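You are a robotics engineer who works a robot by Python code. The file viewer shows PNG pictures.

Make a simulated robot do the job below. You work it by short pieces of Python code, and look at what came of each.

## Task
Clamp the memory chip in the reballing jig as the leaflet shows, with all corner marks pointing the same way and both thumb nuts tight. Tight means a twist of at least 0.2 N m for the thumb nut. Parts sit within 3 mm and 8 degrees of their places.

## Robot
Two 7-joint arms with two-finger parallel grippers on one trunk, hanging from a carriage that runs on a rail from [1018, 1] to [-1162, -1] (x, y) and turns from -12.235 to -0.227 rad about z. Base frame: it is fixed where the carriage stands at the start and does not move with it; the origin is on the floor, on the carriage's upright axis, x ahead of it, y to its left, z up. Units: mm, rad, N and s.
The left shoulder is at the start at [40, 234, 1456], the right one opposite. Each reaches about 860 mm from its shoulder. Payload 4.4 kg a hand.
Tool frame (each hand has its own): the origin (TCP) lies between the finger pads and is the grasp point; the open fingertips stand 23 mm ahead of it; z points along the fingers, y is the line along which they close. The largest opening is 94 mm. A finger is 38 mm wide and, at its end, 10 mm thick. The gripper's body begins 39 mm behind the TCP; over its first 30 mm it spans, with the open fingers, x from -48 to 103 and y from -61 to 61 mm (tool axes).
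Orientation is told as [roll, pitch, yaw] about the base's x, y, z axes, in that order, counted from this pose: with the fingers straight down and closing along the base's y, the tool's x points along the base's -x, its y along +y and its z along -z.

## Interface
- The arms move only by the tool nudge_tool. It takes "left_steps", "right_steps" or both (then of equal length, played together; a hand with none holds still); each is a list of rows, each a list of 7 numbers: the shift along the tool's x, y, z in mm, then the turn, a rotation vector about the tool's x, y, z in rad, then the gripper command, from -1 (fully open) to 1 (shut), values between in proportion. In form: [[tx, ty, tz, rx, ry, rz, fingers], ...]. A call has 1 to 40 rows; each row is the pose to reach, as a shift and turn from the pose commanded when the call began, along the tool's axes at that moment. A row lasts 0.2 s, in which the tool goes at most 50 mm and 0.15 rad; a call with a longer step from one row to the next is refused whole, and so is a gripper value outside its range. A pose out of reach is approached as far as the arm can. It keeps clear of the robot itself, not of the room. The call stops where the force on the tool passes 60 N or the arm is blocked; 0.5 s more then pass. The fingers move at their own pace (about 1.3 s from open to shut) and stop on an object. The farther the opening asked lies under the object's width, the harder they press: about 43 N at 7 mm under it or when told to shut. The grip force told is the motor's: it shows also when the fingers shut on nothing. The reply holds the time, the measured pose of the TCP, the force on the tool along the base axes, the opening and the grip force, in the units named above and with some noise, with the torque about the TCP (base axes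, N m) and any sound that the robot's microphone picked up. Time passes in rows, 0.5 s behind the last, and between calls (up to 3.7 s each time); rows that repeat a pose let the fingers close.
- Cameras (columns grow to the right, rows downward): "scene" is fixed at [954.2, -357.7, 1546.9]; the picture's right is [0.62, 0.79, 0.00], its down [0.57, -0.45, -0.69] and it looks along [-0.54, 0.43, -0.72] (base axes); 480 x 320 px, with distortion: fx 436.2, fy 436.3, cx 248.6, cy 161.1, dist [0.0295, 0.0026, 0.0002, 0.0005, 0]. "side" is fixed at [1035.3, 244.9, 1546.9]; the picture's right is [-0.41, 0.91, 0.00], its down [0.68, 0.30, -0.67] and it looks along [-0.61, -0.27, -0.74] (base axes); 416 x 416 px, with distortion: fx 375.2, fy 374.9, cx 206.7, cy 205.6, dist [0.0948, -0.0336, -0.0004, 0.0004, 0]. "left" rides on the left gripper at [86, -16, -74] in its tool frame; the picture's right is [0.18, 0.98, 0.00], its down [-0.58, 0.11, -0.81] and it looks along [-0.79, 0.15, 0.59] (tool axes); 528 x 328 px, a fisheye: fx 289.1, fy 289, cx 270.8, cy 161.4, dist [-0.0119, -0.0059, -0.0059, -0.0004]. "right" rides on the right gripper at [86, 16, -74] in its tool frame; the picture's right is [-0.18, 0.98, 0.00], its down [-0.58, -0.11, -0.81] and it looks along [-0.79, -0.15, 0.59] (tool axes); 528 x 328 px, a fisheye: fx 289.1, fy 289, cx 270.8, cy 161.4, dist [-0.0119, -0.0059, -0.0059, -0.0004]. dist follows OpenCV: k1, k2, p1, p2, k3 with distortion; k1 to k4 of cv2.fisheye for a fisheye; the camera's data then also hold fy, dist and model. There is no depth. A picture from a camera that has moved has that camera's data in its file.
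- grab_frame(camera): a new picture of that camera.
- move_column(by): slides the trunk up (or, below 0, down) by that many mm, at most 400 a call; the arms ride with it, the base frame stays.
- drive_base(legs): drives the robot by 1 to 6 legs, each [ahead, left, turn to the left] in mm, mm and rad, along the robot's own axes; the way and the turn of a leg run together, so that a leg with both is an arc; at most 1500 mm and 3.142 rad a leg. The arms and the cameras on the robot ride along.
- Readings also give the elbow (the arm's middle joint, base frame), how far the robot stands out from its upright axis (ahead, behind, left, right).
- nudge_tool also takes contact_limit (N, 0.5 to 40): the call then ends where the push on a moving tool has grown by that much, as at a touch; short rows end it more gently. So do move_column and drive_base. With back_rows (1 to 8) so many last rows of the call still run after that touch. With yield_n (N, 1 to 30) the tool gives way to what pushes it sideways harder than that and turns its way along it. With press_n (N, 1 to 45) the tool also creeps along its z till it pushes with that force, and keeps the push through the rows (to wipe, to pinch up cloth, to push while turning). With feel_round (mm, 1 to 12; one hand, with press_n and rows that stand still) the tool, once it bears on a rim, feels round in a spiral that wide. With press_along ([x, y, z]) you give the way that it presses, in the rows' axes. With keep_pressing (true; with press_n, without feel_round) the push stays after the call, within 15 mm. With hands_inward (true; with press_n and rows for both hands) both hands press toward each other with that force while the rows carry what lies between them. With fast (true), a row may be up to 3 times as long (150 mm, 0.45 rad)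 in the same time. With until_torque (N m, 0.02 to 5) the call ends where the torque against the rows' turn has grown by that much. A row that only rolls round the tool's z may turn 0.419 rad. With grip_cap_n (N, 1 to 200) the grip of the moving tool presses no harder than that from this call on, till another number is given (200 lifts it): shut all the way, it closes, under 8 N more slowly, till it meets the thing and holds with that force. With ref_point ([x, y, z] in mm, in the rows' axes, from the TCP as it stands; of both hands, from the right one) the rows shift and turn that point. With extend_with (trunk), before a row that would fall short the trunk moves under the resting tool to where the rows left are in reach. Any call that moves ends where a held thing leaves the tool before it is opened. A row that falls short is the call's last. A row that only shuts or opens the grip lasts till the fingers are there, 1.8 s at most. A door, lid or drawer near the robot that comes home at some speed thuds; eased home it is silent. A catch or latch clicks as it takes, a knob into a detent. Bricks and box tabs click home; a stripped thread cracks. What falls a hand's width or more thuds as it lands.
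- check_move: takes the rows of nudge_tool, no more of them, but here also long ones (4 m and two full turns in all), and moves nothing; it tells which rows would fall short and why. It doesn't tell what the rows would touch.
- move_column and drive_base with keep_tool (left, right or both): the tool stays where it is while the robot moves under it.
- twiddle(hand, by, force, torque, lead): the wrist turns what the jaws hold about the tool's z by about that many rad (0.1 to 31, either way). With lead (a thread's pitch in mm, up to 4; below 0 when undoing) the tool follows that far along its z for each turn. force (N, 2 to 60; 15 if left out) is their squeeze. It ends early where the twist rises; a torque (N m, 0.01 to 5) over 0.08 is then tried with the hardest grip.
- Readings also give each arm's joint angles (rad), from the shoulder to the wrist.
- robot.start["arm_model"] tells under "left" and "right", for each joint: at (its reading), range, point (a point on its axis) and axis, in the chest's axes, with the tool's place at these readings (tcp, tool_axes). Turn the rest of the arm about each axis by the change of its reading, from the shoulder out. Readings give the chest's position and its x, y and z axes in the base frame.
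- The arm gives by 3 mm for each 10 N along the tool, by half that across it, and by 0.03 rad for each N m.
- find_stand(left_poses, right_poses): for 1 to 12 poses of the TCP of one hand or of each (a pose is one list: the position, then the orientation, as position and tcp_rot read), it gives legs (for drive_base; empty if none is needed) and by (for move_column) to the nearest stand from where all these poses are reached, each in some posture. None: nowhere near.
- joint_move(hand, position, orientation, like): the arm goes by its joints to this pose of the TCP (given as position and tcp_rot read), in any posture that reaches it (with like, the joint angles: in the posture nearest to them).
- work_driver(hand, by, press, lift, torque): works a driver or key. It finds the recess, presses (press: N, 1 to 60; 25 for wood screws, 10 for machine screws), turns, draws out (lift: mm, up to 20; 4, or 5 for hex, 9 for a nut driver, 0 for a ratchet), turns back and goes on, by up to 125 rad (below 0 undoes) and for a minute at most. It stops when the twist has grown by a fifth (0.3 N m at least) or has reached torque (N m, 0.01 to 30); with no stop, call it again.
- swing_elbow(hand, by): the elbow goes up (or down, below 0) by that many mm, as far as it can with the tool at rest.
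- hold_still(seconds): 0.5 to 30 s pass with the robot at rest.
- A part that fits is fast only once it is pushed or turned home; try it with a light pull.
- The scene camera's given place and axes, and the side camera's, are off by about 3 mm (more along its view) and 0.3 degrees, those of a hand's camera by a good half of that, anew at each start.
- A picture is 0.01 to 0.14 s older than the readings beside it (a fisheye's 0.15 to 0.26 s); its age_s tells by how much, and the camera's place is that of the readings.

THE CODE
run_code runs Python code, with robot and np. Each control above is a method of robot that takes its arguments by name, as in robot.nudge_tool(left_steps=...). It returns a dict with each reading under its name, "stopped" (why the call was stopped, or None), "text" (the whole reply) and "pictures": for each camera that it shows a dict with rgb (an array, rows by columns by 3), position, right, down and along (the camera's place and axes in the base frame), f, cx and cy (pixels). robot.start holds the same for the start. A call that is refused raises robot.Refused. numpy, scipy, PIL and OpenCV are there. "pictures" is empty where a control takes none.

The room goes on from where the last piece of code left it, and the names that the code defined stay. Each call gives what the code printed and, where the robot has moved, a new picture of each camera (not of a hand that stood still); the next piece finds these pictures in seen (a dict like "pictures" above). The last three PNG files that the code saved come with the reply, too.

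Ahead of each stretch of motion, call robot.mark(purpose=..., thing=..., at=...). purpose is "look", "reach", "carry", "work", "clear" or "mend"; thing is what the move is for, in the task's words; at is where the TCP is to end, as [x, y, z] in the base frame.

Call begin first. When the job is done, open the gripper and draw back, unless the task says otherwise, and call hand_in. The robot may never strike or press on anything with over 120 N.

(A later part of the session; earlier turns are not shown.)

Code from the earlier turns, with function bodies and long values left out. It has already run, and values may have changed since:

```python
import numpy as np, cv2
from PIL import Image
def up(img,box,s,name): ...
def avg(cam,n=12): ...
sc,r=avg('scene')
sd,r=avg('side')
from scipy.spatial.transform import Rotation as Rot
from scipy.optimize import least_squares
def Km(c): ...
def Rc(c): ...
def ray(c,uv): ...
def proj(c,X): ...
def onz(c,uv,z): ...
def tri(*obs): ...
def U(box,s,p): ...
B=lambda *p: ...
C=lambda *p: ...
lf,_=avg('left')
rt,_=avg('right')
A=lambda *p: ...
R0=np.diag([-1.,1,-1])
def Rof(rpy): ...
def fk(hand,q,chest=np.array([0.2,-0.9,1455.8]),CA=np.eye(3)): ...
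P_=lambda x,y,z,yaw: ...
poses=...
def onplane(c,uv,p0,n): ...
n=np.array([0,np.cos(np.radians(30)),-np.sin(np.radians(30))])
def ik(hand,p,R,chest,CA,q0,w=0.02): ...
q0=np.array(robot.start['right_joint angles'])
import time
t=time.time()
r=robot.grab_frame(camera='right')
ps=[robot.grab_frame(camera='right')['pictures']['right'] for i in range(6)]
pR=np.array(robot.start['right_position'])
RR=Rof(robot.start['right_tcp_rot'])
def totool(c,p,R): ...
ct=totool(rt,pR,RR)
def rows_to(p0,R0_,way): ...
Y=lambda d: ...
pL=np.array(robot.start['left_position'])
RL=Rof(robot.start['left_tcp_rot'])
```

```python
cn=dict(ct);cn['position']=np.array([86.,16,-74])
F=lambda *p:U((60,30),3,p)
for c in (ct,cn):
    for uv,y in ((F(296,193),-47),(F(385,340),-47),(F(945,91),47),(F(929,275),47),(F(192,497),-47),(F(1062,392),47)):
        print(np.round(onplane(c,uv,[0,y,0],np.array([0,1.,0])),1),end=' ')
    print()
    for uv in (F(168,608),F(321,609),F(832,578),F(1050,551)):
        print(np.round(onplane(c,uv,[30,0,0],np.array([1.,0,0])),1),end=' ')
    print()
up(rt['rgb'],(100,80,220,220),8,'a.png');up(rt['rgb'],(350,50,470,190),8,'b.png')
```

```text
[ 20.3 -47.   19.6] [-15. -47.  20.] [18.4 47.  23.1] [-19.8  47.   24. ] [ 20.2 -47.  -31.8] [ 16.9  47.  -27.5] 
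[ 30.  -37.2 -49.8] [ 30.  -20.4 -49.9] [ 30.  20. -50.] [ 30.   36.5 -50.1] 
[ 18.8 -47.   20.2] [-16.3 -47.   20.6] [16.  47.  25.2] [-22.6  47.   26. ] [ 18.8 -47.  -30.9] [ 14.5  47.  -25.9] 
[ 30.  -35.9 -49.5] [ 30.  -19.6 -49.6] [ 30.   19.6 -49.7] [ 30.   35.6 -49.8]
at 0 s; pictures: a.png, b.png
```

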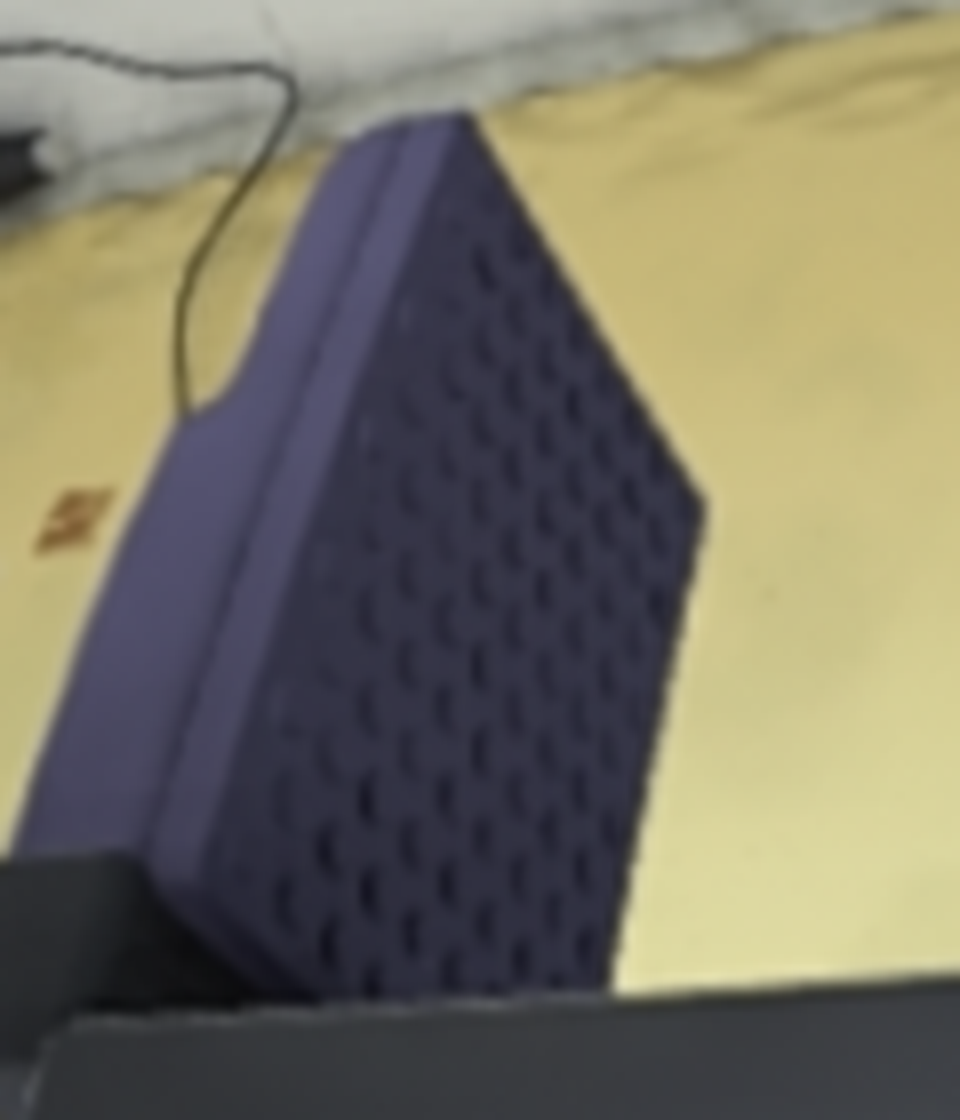

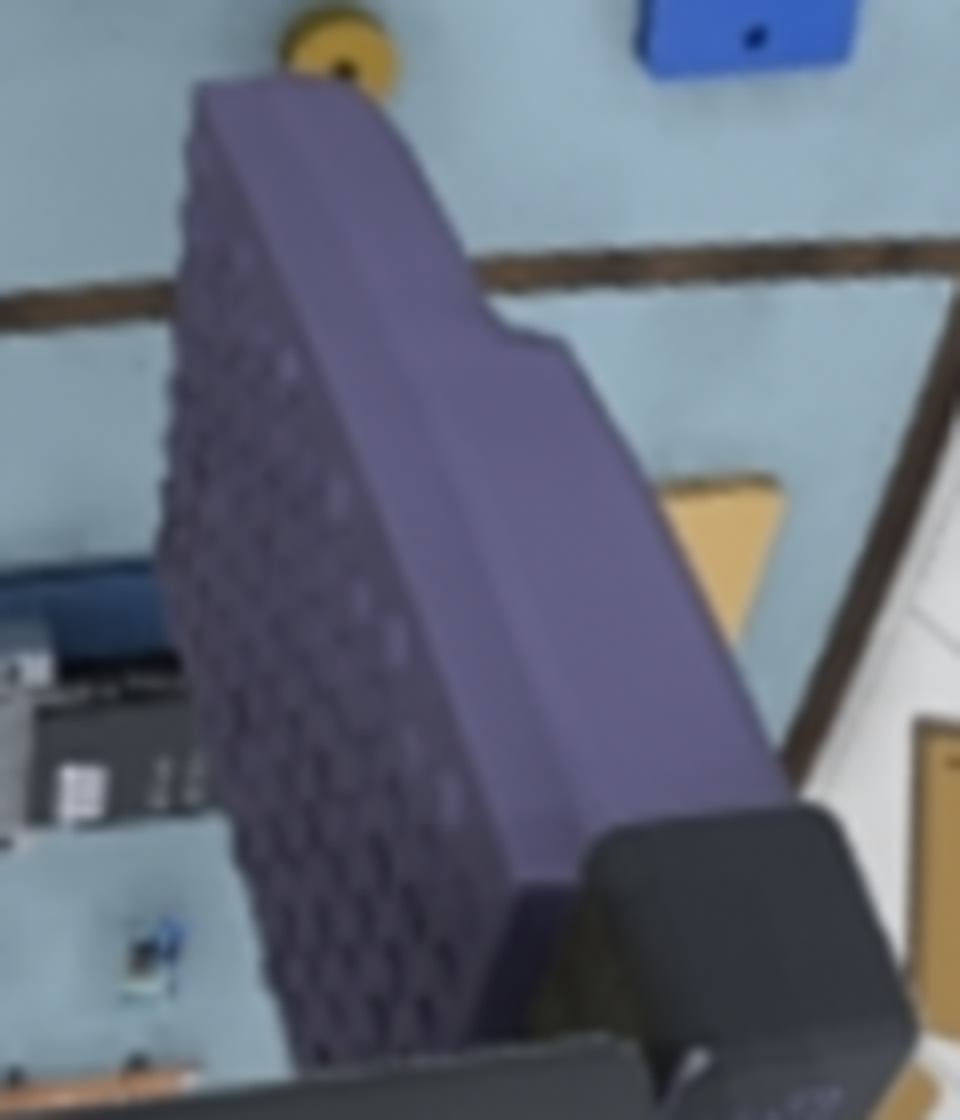

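```python
G=lambda w:float(np.clip(1-2*w/94.,-1,1))
cmd={'right':[pR.copy(),Y(0),-1.],'left':[pL.copy(),Y(0),-1.]}
LOG=[];VIEWS={}
def ease(n):
    t=np.arange(1,n+1)/n
    return 0.5*t+0.5*(t*t*(3-2*t))
def bez(ps,t):
    ps=[np.array(p,float) for p in ps]
    while len(ps)>1: ps=[a*(1-t)+b*t for a,b in zip(ps[:-1],ps[1:])]
    return ps[0]
def path(p1,R1=None,g1=None,via=(),n=None,hand='right',vmax=40,wmax=0.135,rot=(0,1),gr=(0,1),start=None):
    p0,Ra,g0=start or cmd[hand]
    R1=Ra if R1 is None else R1; g1=g0 if g1 is None else g1
    rv=Rot.from_matrix(Ra.T@R1).as_rotvec()
    for m in range(n or 1,41):
        ts=ease(m); way=[]
        for t in ts:
            s=np.clip((t-rot[0])/(rot[1]-rot[0]),0,1); u=np.clip((t-gr[0])/(gr[1]-gr[0]),0,1)
            way.append((bez([p0,*via,p1],t),Ra@Rot.from_rotvec(rv*s).as_matrix(),g0+(g1-g0)*u))
        pr=[(p0,Ra,g0)]+way
        if all(np.linalg.norm(a[0]-b[0])<=vmax and Rot.from_matrix(a[1].T@b[1]).magnitude()<=wmax for a,b in zip(pr[:-1],pr[1:])): return way
    raise Exception('too long')
def show(r,h='right'):
    print('stopped:',r['stopped'],'| t',r['clock'],'| pos',r[h+'_position'],'rot deg',np.round(np.degrees(r[h+'_tcp_rot']),2),'| F',r[h+'_wrist_force'],'M',r[h+'_moment'],'| gap',r[h+'_finger_gap'],'grip',r[h+'_grip_force'])
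    print('   q',r[h+'_joint angles'],'elbow',r[h+'_elbow'],'chest',r['chest position'])
    known=('clock','left_','right_','trunk travel','robot x','stands out','chest ')
    for l in r['text'].split('\n'):
        if not l.startswith(known): print('   >',l)
def go(way,left=None,**kw):
    global last
    a={}
    if way is not None: a['right_steps']=rows_to(cmd['right'][0],cmd['right'][1],way)
    if left is not None: a['left_steps']=rows_to(cmd['left'][0],cmd['left'][1],left)
    r=robot.nudge_tool(**a,**kw); last=r; LOG.append(r)
    for h,w in (('right',way),('left',left)):
        if w is None: continue
        cmd[h]=[np.array(w[-1][0],float),w[-1][1],w[-1][2]]
        if r['stopped'] or 'press_n' in kw:
            cmd[h][0]=np.array(r[h+'_position'],float)
    show(r); return r
def snap(name,cam='right',n=10):
    c,_=avg(cam,n)
    if cam in('right','left'):
        c['tcp']=np.array(last[cam+'_position'],float);c['R']=Rof(last[cam+'_tcp_rot']);c['gap']=last[cam+'_finger_gap']
        t=totool(c,c['tcp'],c['R']);print(name,'cam in tool',np.round(t['position'],2),np.round(t['along'],4),np.round(t['right'],4))
    VIEWS[name]=c; return c
rt['tcp']=pR;rt['R']=RR;rt['gap']=94.2;VIEWS['r0']=rt
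tgt=np.array([388,-90,905.])
w=path(tgt,Y(-88),G(62),via=[[400,-105,1020]])
wl=path(pL+[0,0,70],hand='left',n=len(w))
print(len(w),robot.check_move(right_steps=rows_to(*cmd['right'][:2],w),left_steps=rows_to(*cmd['left'][:2],wl))['text'])
robot.mark(purpose='reach',thing='black nest (chip holder)',at=[388,-90,834])
r=go(w,left=wl); print(r['text'])
v1=snap('v1'); up(v1['rgb'],(150,0,400,170),5,'a.png')
```

```text
15 every row is in reach
stopped: stopped in row 6 (left hand): the arm was blocked (forearm on something outside); the commanded pose is now the measured one | t 1.7 | pos [451.8, -164.0, 1076.5] rot deg [ -0.63  -0.11 -23.26] | F [-0.2, 0.5, 0.0] M [-0.04, -0.02, 0.06] | gap 82.2 grip 0.1
   q [0.632, 0.545, -0.942, 1.84, 0.827, -1.768, 1.368] elbow [251.3, -402.1, 1197.6] chest [-1.8, -5.4, 1454.6]
   > left joints allow a turn about the tool's z of: [3.665, -2.793]
   > right joints allow a turn about the tool's z of: [1.92, -4.712]
   > the left forearm leant on something, up to 69 N
   > hardest press of base, trunk or arm so far: 68 N
   > stops so far: 1
   > stopped in row 6 (left hand): the arm was blocked (forearm on something outside); the commanded pose is now the measured one
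clock: 1.7
left_position: [534.7, 292.4, 1099.1]
left_tcp_rot: [-0.025, 0.016, -0.014]
left_wrist_force: [0.6, 0.6, -0.7]
left_moment: [0.02, 0.03, 0.02]
left_finger_gap: 94.2
left_grip_force: 0.0
left_joint angles: [0.487, 0.319, -0.173, 1.574, 0.421, -2.012, 0.178]
left_elbow: [234.7, 345.3, 1153.0]
right_position: [451.8, -164.0, 1076.5]
right_tcp_rot: [-0.011, -0.002, -0.406]
right_wrist_force: [-0.2, 0.5, 0.0]
right_moment: [-0.04, -0.02, 0.06]
right_finger_gap: 82.2
right_grip_force: 0.1
right_joint angles: [0.632, 0.545, -0.942, 1.84, 0.827, -1.768, 1.368]
right_elbow: [251.3, -402.1, 1197.6]
left joints allow a turn about the tool's z of: [3.665, -2.793]
right joints allow a turn about the tool's z of: [1.92, -4.712]
the left forearm leant on something, up to 69 N
trunk travel left (down, up): [-592.0, 178.0]
robot x, y, heading: [-1.0, -0.3, -0.002]
stands out: [584.0, 94.0, 406.0, 494.0]
chest position: [-1.8, -5.4, 1454.6]
chest axes: [[1.0, 0.0, -0.0021], [0.0, 1.0, -0.0074], [0.0021, 0.0074, 1.0]]
hardest press of base, trunk or arm so far: 68 N
stops so far: 1
stopped in row 6 (left hand): the arm was blocked (forearm on something outside); the commanded pose is now the measured one
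v1 cam in tool [ 86.06  16.66 -73.76] [-0.792  -0.1507  0.5917] [-0.186   0.9825  0.0014]
at 2 s; hardest press of base, trunk or arm so far: 68 N; pictures: scene, right, left, side, a.png
```

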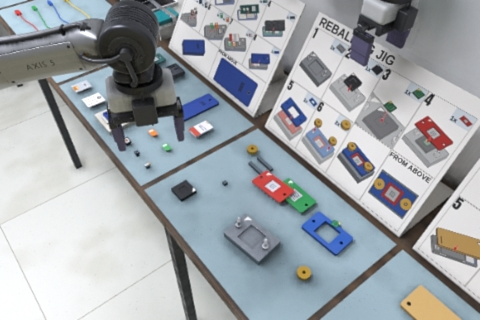

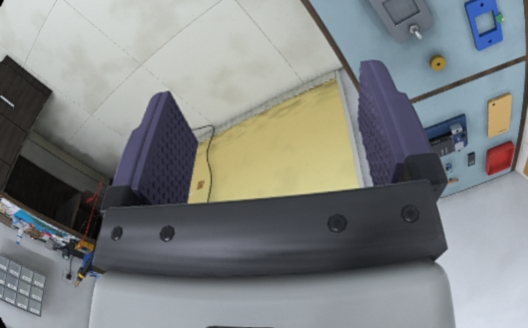

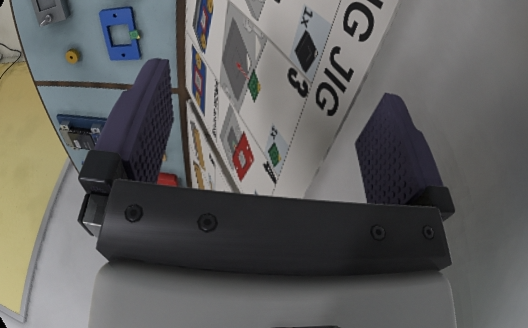

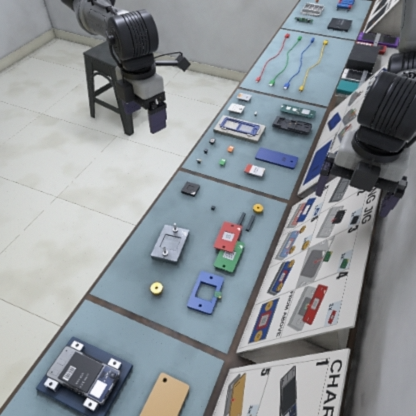

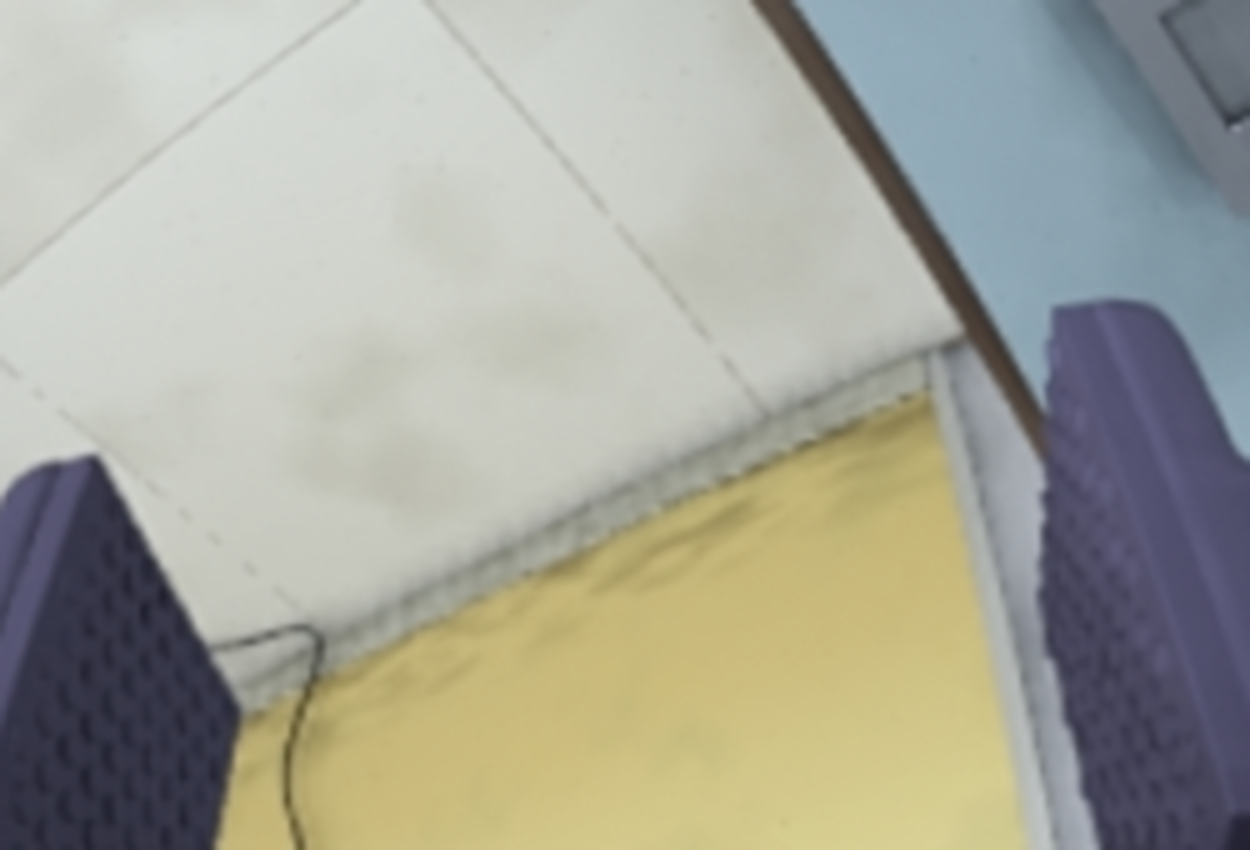

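```python
cmd['right']=[np.array(last['right_position'],float),Rof(last['right_tcp_rot']),G(82)]
cmd['left']=[np.array(last['left_position'],float),Rof(last['left_tcp_rot']),-1.]
qa=np.array(last['left_joint angles']);qb=np.array([0.53,0.10,0.0,1.58,0.10,-1.72,0.0])
ch=np.array([0.2,-0.9,1455.8])
for t in np.linspace(0,1,9):
    p,R,js=fk('left',qa+(qb-qa)*t,ch)
    tips=np.array([p+R@np.array([x,y,23]) for x in(-19,19) for y in(-57,-47,47,57)])
    print(round(t,2),np.round(p),'elbow',np.round(js[3]),'wrist',np.round(js[5]),'tip zmin',tips[:,2].min().round(),'ymax',tips[:,1].max().round())
p,R,js=fk('left',qb,ch); rpy=Rot.from_matrix(R@R0.T).as_euler('xyz');print(p,rpy)
lv=snap('l1','left'); up(lv['rgb'],(0,0,528,328),2,'a.png')
```

```text
0.0 [ 537.  299. 1102.] elbow [ 235.  346. 1154.] wrist [ 540.  302. 1264.] tip zmin 1078.0 ymax 356.0
0.12 [ 548.  295. 1106.] elbow [ 238.  337. 1153.] wrist [ 542.  298. 1268.] tip zmin 1081.0 ymax 351.0
0.25 [ 558.  291. 1110.] elbow [ 241.  327. 1152.] wrist [ 543.  294. 1271.] tip zmin 1084.0 ymax 347.0
0.38 [ 568.  287. 1115.] elbow [ 243.  318. 1151.] wrist [ 545.  291. 1275.] tip zmin 1088.0 ymax 343.0
0.5 [ 578.  283. 1120.] elbow [ 246.  309. 1151.] wrist [ 546.  287. 1278.] tip zmin 1092.0 ymax 340.0
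0.62 [ 587.  281. 1125.] elbow [ 249.  299. 1150.] wrist [ 548.  284. 1282.] tip zmin 1097.0 ymax 337.0
0.75 [ 596.  278. 1130.] elbow [ 251.  290. 1150.] wrist [ 549.  280. 1285.] tip zmin 1102.0 ymax 335.0
0.88 [ 605.  276. 1135.] elbow [ 253.  280. 1150.] wrist [ 550.  277. 1288.] tip zmin 1107.0 ymax 332.0
1.0 [ 612.  274. 1141.] elbow [ 256.  271. 1150.] wrist [ 551.  274. 1291.] tip zmin 1112.0 ymax 331.0
[ 612.43087311  273.70555784 1140.75522951] [ 3.85278787e-04 -3.90164817e-01 -9.70224217e-04]
l1 cam in tool [ 85.91 -16.46 -74.55] [-0.7917  0.148   0.5928] [0.1849 0.9827 0.0014]
at 2 s; hardest press of base, trunk or arm so far: 68 N; pictures: a.png
```

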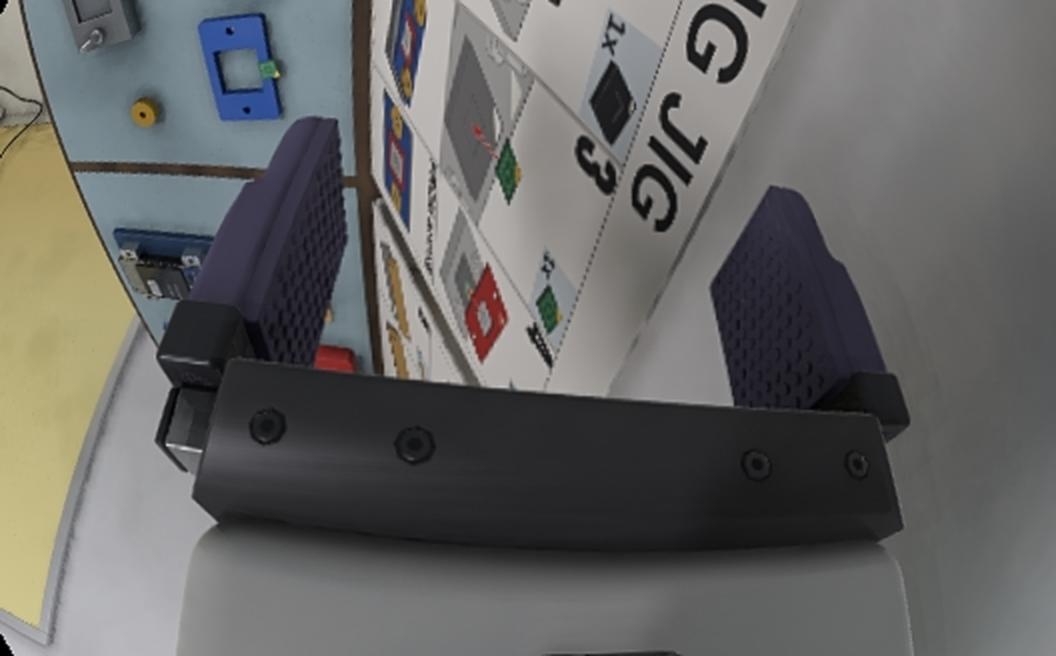

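```python
robot.mark(purpose='mend',thing='left arm, away from the wall and clear of the leaflet',at=[float(v) for v in p])
try:
    r=robot.joint_move(hand='left',position=[float(v) for v in p],orientation=[float(v) for v in rpy],like=[float(v) for v in qb]); last=r; LOG.append(r)
    print(r['text'])
except robot.Refused as e: print('refused',e)
```

```text
clock: 2.9
left_position: [611.3, 273.0, 1141.0]
left_tcp_rot: [0.002, -0.383, -0.002]
left_wrist_force: [-0.5, -0.2, -0.3]
left_moment: [-0.02, -0.02, -0.01]
left_finger_gap: 94.2
left_grip_force: 0.0
left_joint angles: [0.534, 0.103, -0.009, 1.576, 0.103, -1.723, 0.007]
left_elbow: [257.6, 274.3, 1151.5]
right_position: [456.0, -155.3, 1075.8]
right_tcp_rot: [-0.003, -0.003, -0.405]
right_wrist_force: [0.3, 0.0, -0.3]
right_moment: [-0.03, 0.04, -0.01]
right_finger_gap: 82.2
right_grip_force: 0.0
right_joint angles: [0.63, 0.545, -0.944, 1.838, 0.826, -1.765, 1.367]
right_elbow: [252.2, -406.6, 1195.6]
the left forearm leant on something, up to 56 N
trunk travel left (down, up): [-592.0, 178.0]
robot x, y, heading: [-0.9, -0.3, -0.002]
stands out: [640.0, 94.0, 334.0, 487.0]
chest position: [-0.8, -0.3, 1456.5]
chest axes: [[1.0, 0.0, 0.0], [0.0, 1.0, -0.0004], [0.0, 0.0004, 1.0]]
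hardest press of base, trunk or arm so far: 68 N
stops so far: 1
at 3 s; hardest press of base, trunk or arm so far: 68 N; pictures: scene, right, left, side
```

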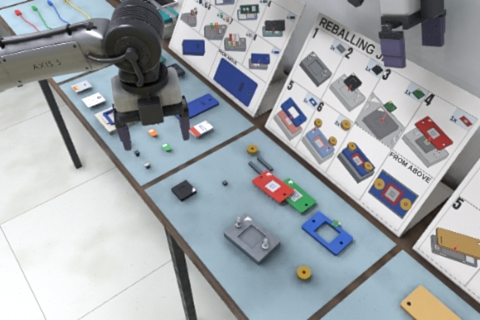

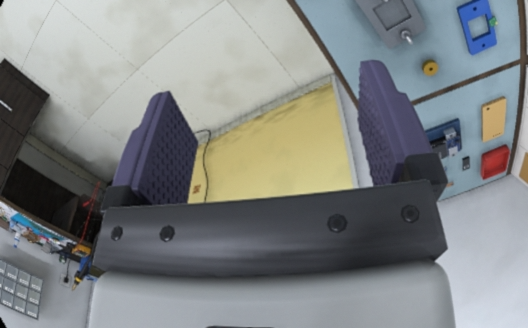

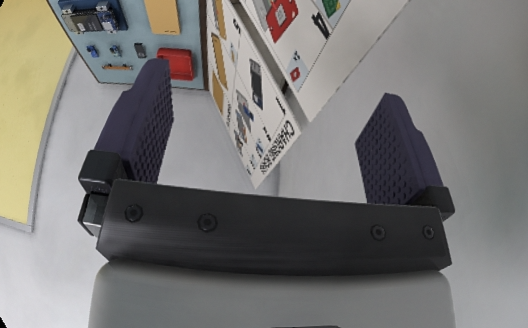

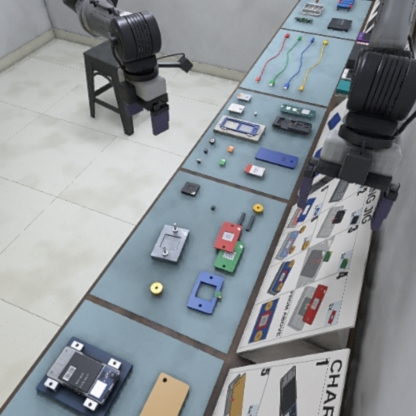

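```python
v2=snap('v2')
cmd['right']=[np.array(last['right_position'],float),Rof(last['right_tcp_rot']),G(82)]
w=path([388,-90,905.],Y(-88),G(62),via=[[395,-97,990]])
print(len(w),robot.check_move(right_steps=rows_to(*cmd['right'][:2],w))['text'])
robot.mark(purpose='reach',thing='black nest (chip holder)',at=[388,-90,834])
r=go(w); print(r['left_elbow'],r['left_position'],r['stands out'])
v3=snap('v3'); up(v3['rgb'],(150,0,400,170),5,'a.png')
```

```text
v2 cam in tool [ 86.55  15.13 -74.71] [-0.7906 -0.1503  0.5935] [-0.1854  0.9827  0.0018]
11 every row is in reach
stopped: None | t 5.6 | pos [387.0, -91.3, 907.6] rot deg [ -0.4   -0.23 -88.18] | F [0.5, 0.8, -0.3] M [-0.04, -0.02, -0.03] | gap 61.8 grip 0.0
   q [0.253, 0.272, -0.831, 1.569, 0.374, -1.553, 2.33] elbow [153.5, -311.3, 1106.8] chest [0.2, 0.2, 1455.5]
   > right joints allow a turn about the tool's z of: [1.222, -6.283]
   > hardest press of base, trunk or arm so far: 68 N
   > stops so far: 1
[258.0, 272.9, 1151.7] [611.1, 273.4, 1140.8] [640.0, 94.0, 335.0, 392.0]
v3 cam in tool [ 86.12  16.14 -73.76] [-0.7905 -0.1497  0.5938] [-0.1854  0.9826  0.001 ]
at 6 s; hardest press of base, trunk or arm so far: 68 N; pictures: scene, right, side, a.png
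```

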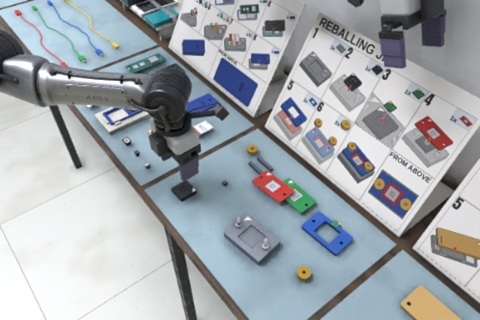

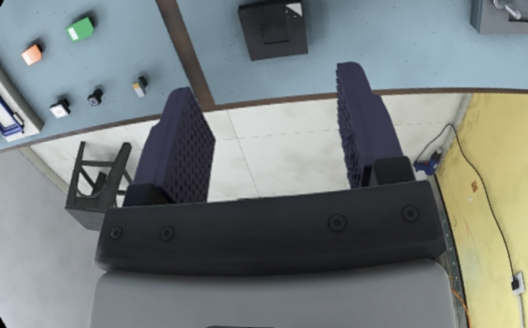

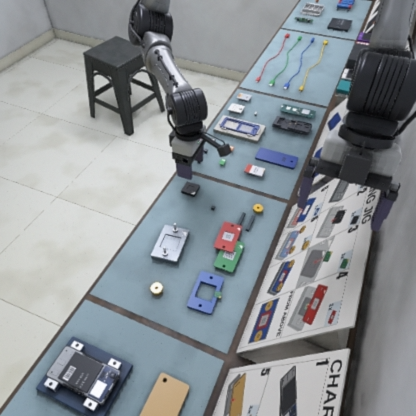

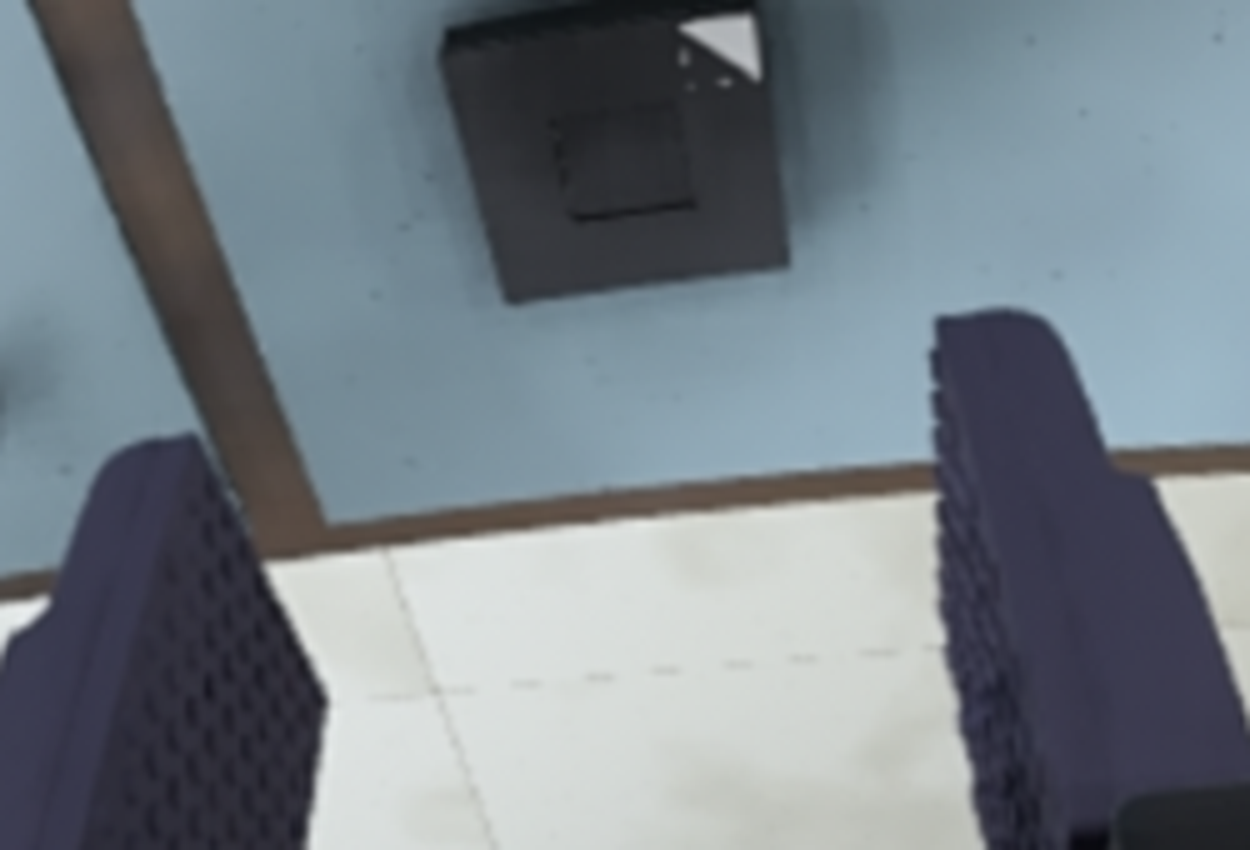

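```python
from PIL import ImageDraw
def ortho(c,cx,cy,z,half=30,s=12,yaw=0,gain=1.0,gamma=1.0,grid=10):
    n=int(2*half*s); u=(np.arange(n)+.5)/s-half
    a,b=np.meshgrid(u,-u); ca,sa=np.cos(np.radians(yaw)),np.sin(np.radians(yaw))
    X=np.stack([cx+a*ca-b*sa,cy+a*sa+b*ca,np.full_like(a,z)],-1)
    uv=proj(c,X).astype(np.float32)
    im=cv2.remap(c['rgb'],uv[...,0],uv[...,1],cv2.INTER_CUBIC)
    im=np.clip(255*(im/255.*gain)**gamma,0,255).astype(np.uint8)
    I=Image.fromarray(im);d=ImageDraw.Draw(I)
    if grid:
        for gx in np.arange(-(half//grid)*grid,half+.1,grid):
            for gy in np.arange(-(half//grid)*grid,half+.1,grid):
                x=(gx+half)*s;y=(half-gy)*s
                d.line([x-4,y,x+4,y],fill=(255,0,255));d.line([x,y-4,x,y+4],fill=(255,0,255))
    return I
def tile(ims,name,cols=None):
    cols=cols or len(ims);rows=-(-len(ims)//cols);w=max(i.width for i in ims);h=max(i.height for i in ims)
    T=Image.new('RGB',(w*cols,h*rows))
    for k,i in enumerate(ims):T.paste(i,(w*(k%cols),h*(k//cols)))
    T.save(name)
V3=lambda *p:U((150,0),5,p)
for k,o in {'c(+x,-y)':((v3,V3(790,267)),(sc,B(130,412)),(sd,C(258,102))),'c(-x,-y)':((v3,V3(508,305)),(sc,B(70,352)),(sd,C(287,60))),'c(-x,+y)':((v3,V3(441,50)),(sc,B(157,300)),(sd,C(349,72))),
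 'mark':((v3,V3(733,39)),(sc,B(203,357)),(sd,C(316,115))),'matcorner':((v3,V3(326,523)),(sc,(433/3,569/3)),(sd,C(242,6)))}.items():
    print(k,*tri(*o))
tile([ortho(c,388,-90,815,30,9,gamma=0.6) for c in (v3,sc,sd)],'a.png')
print(robot.grab_frame(camera='left')['pictures']['left']['position'],seen.keys())
```

```text
c(+x,-y) [ 408.12138379 -109.08291077  816.62707176] [array([ 0.35, -1.37]), array([0.22, 0.68]), array([ 0.09, -0.77])]
c(-x,-y) [ 369.8958322  -110.58113631  814.73901787] [array([ 0.25, -2.05]), array([0.33, 0.77]), array([-0.03, -1.  ])]
c(-x,+y) [368.91429172 -72.3530289  816.72358156] [array([-0.42,  0.8 ]), array([0.34, 0.36]), array([ 0.16, -0.21])]
mark [404.07652416 -75.25861665 817.1100428 ] [array([ 0.41, -0.6 ]), array([0.31, 0.97]), array([ 0.36, -0.85])]
matcorner [ 329.71373223 -156.68685342  804.50429678] [array([1.25, 0.15]), array([0.2 , 1.32]), array([ 0.87, -1.  ])]
[ 505.3  257.  1178.3] dict_keys(['scene', 'right', 'left', 'side'])
at 6 s; hardest press of base, trunk or arm so far: 68 N; pictures: a.png
```

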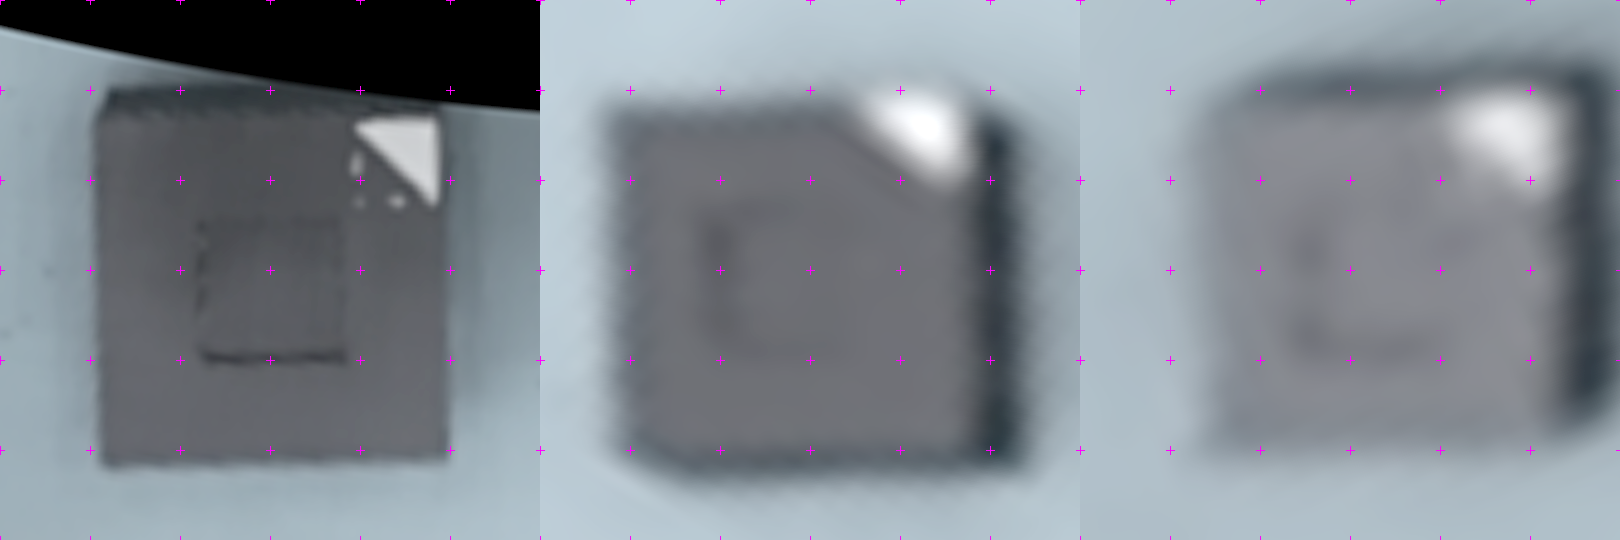

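```python
VIEWS['sc']=sc;VIEWS['sd']=sd;VIEWS['l0']=lf
tile([ortho(c,578,-52,820,60,4.5,yaw=8.5) for c in (v2,rt,lf,v3,sc,sd)],'a.png',3)
tile([ortho(c,659,76,814,60,4.5,yaw=4.7) for c in (v2,rt,lf,lv,sc,sd)],'b.png',3)
tile([ortho(c,520,75,817,110,3.6,yaw=0) for c in (sc,sd)],'c.png',2)
```

```text
at 6 s; hardest press of base, trunk or arm so far: 68 N; pictures: a.png, b.png, c.png
```

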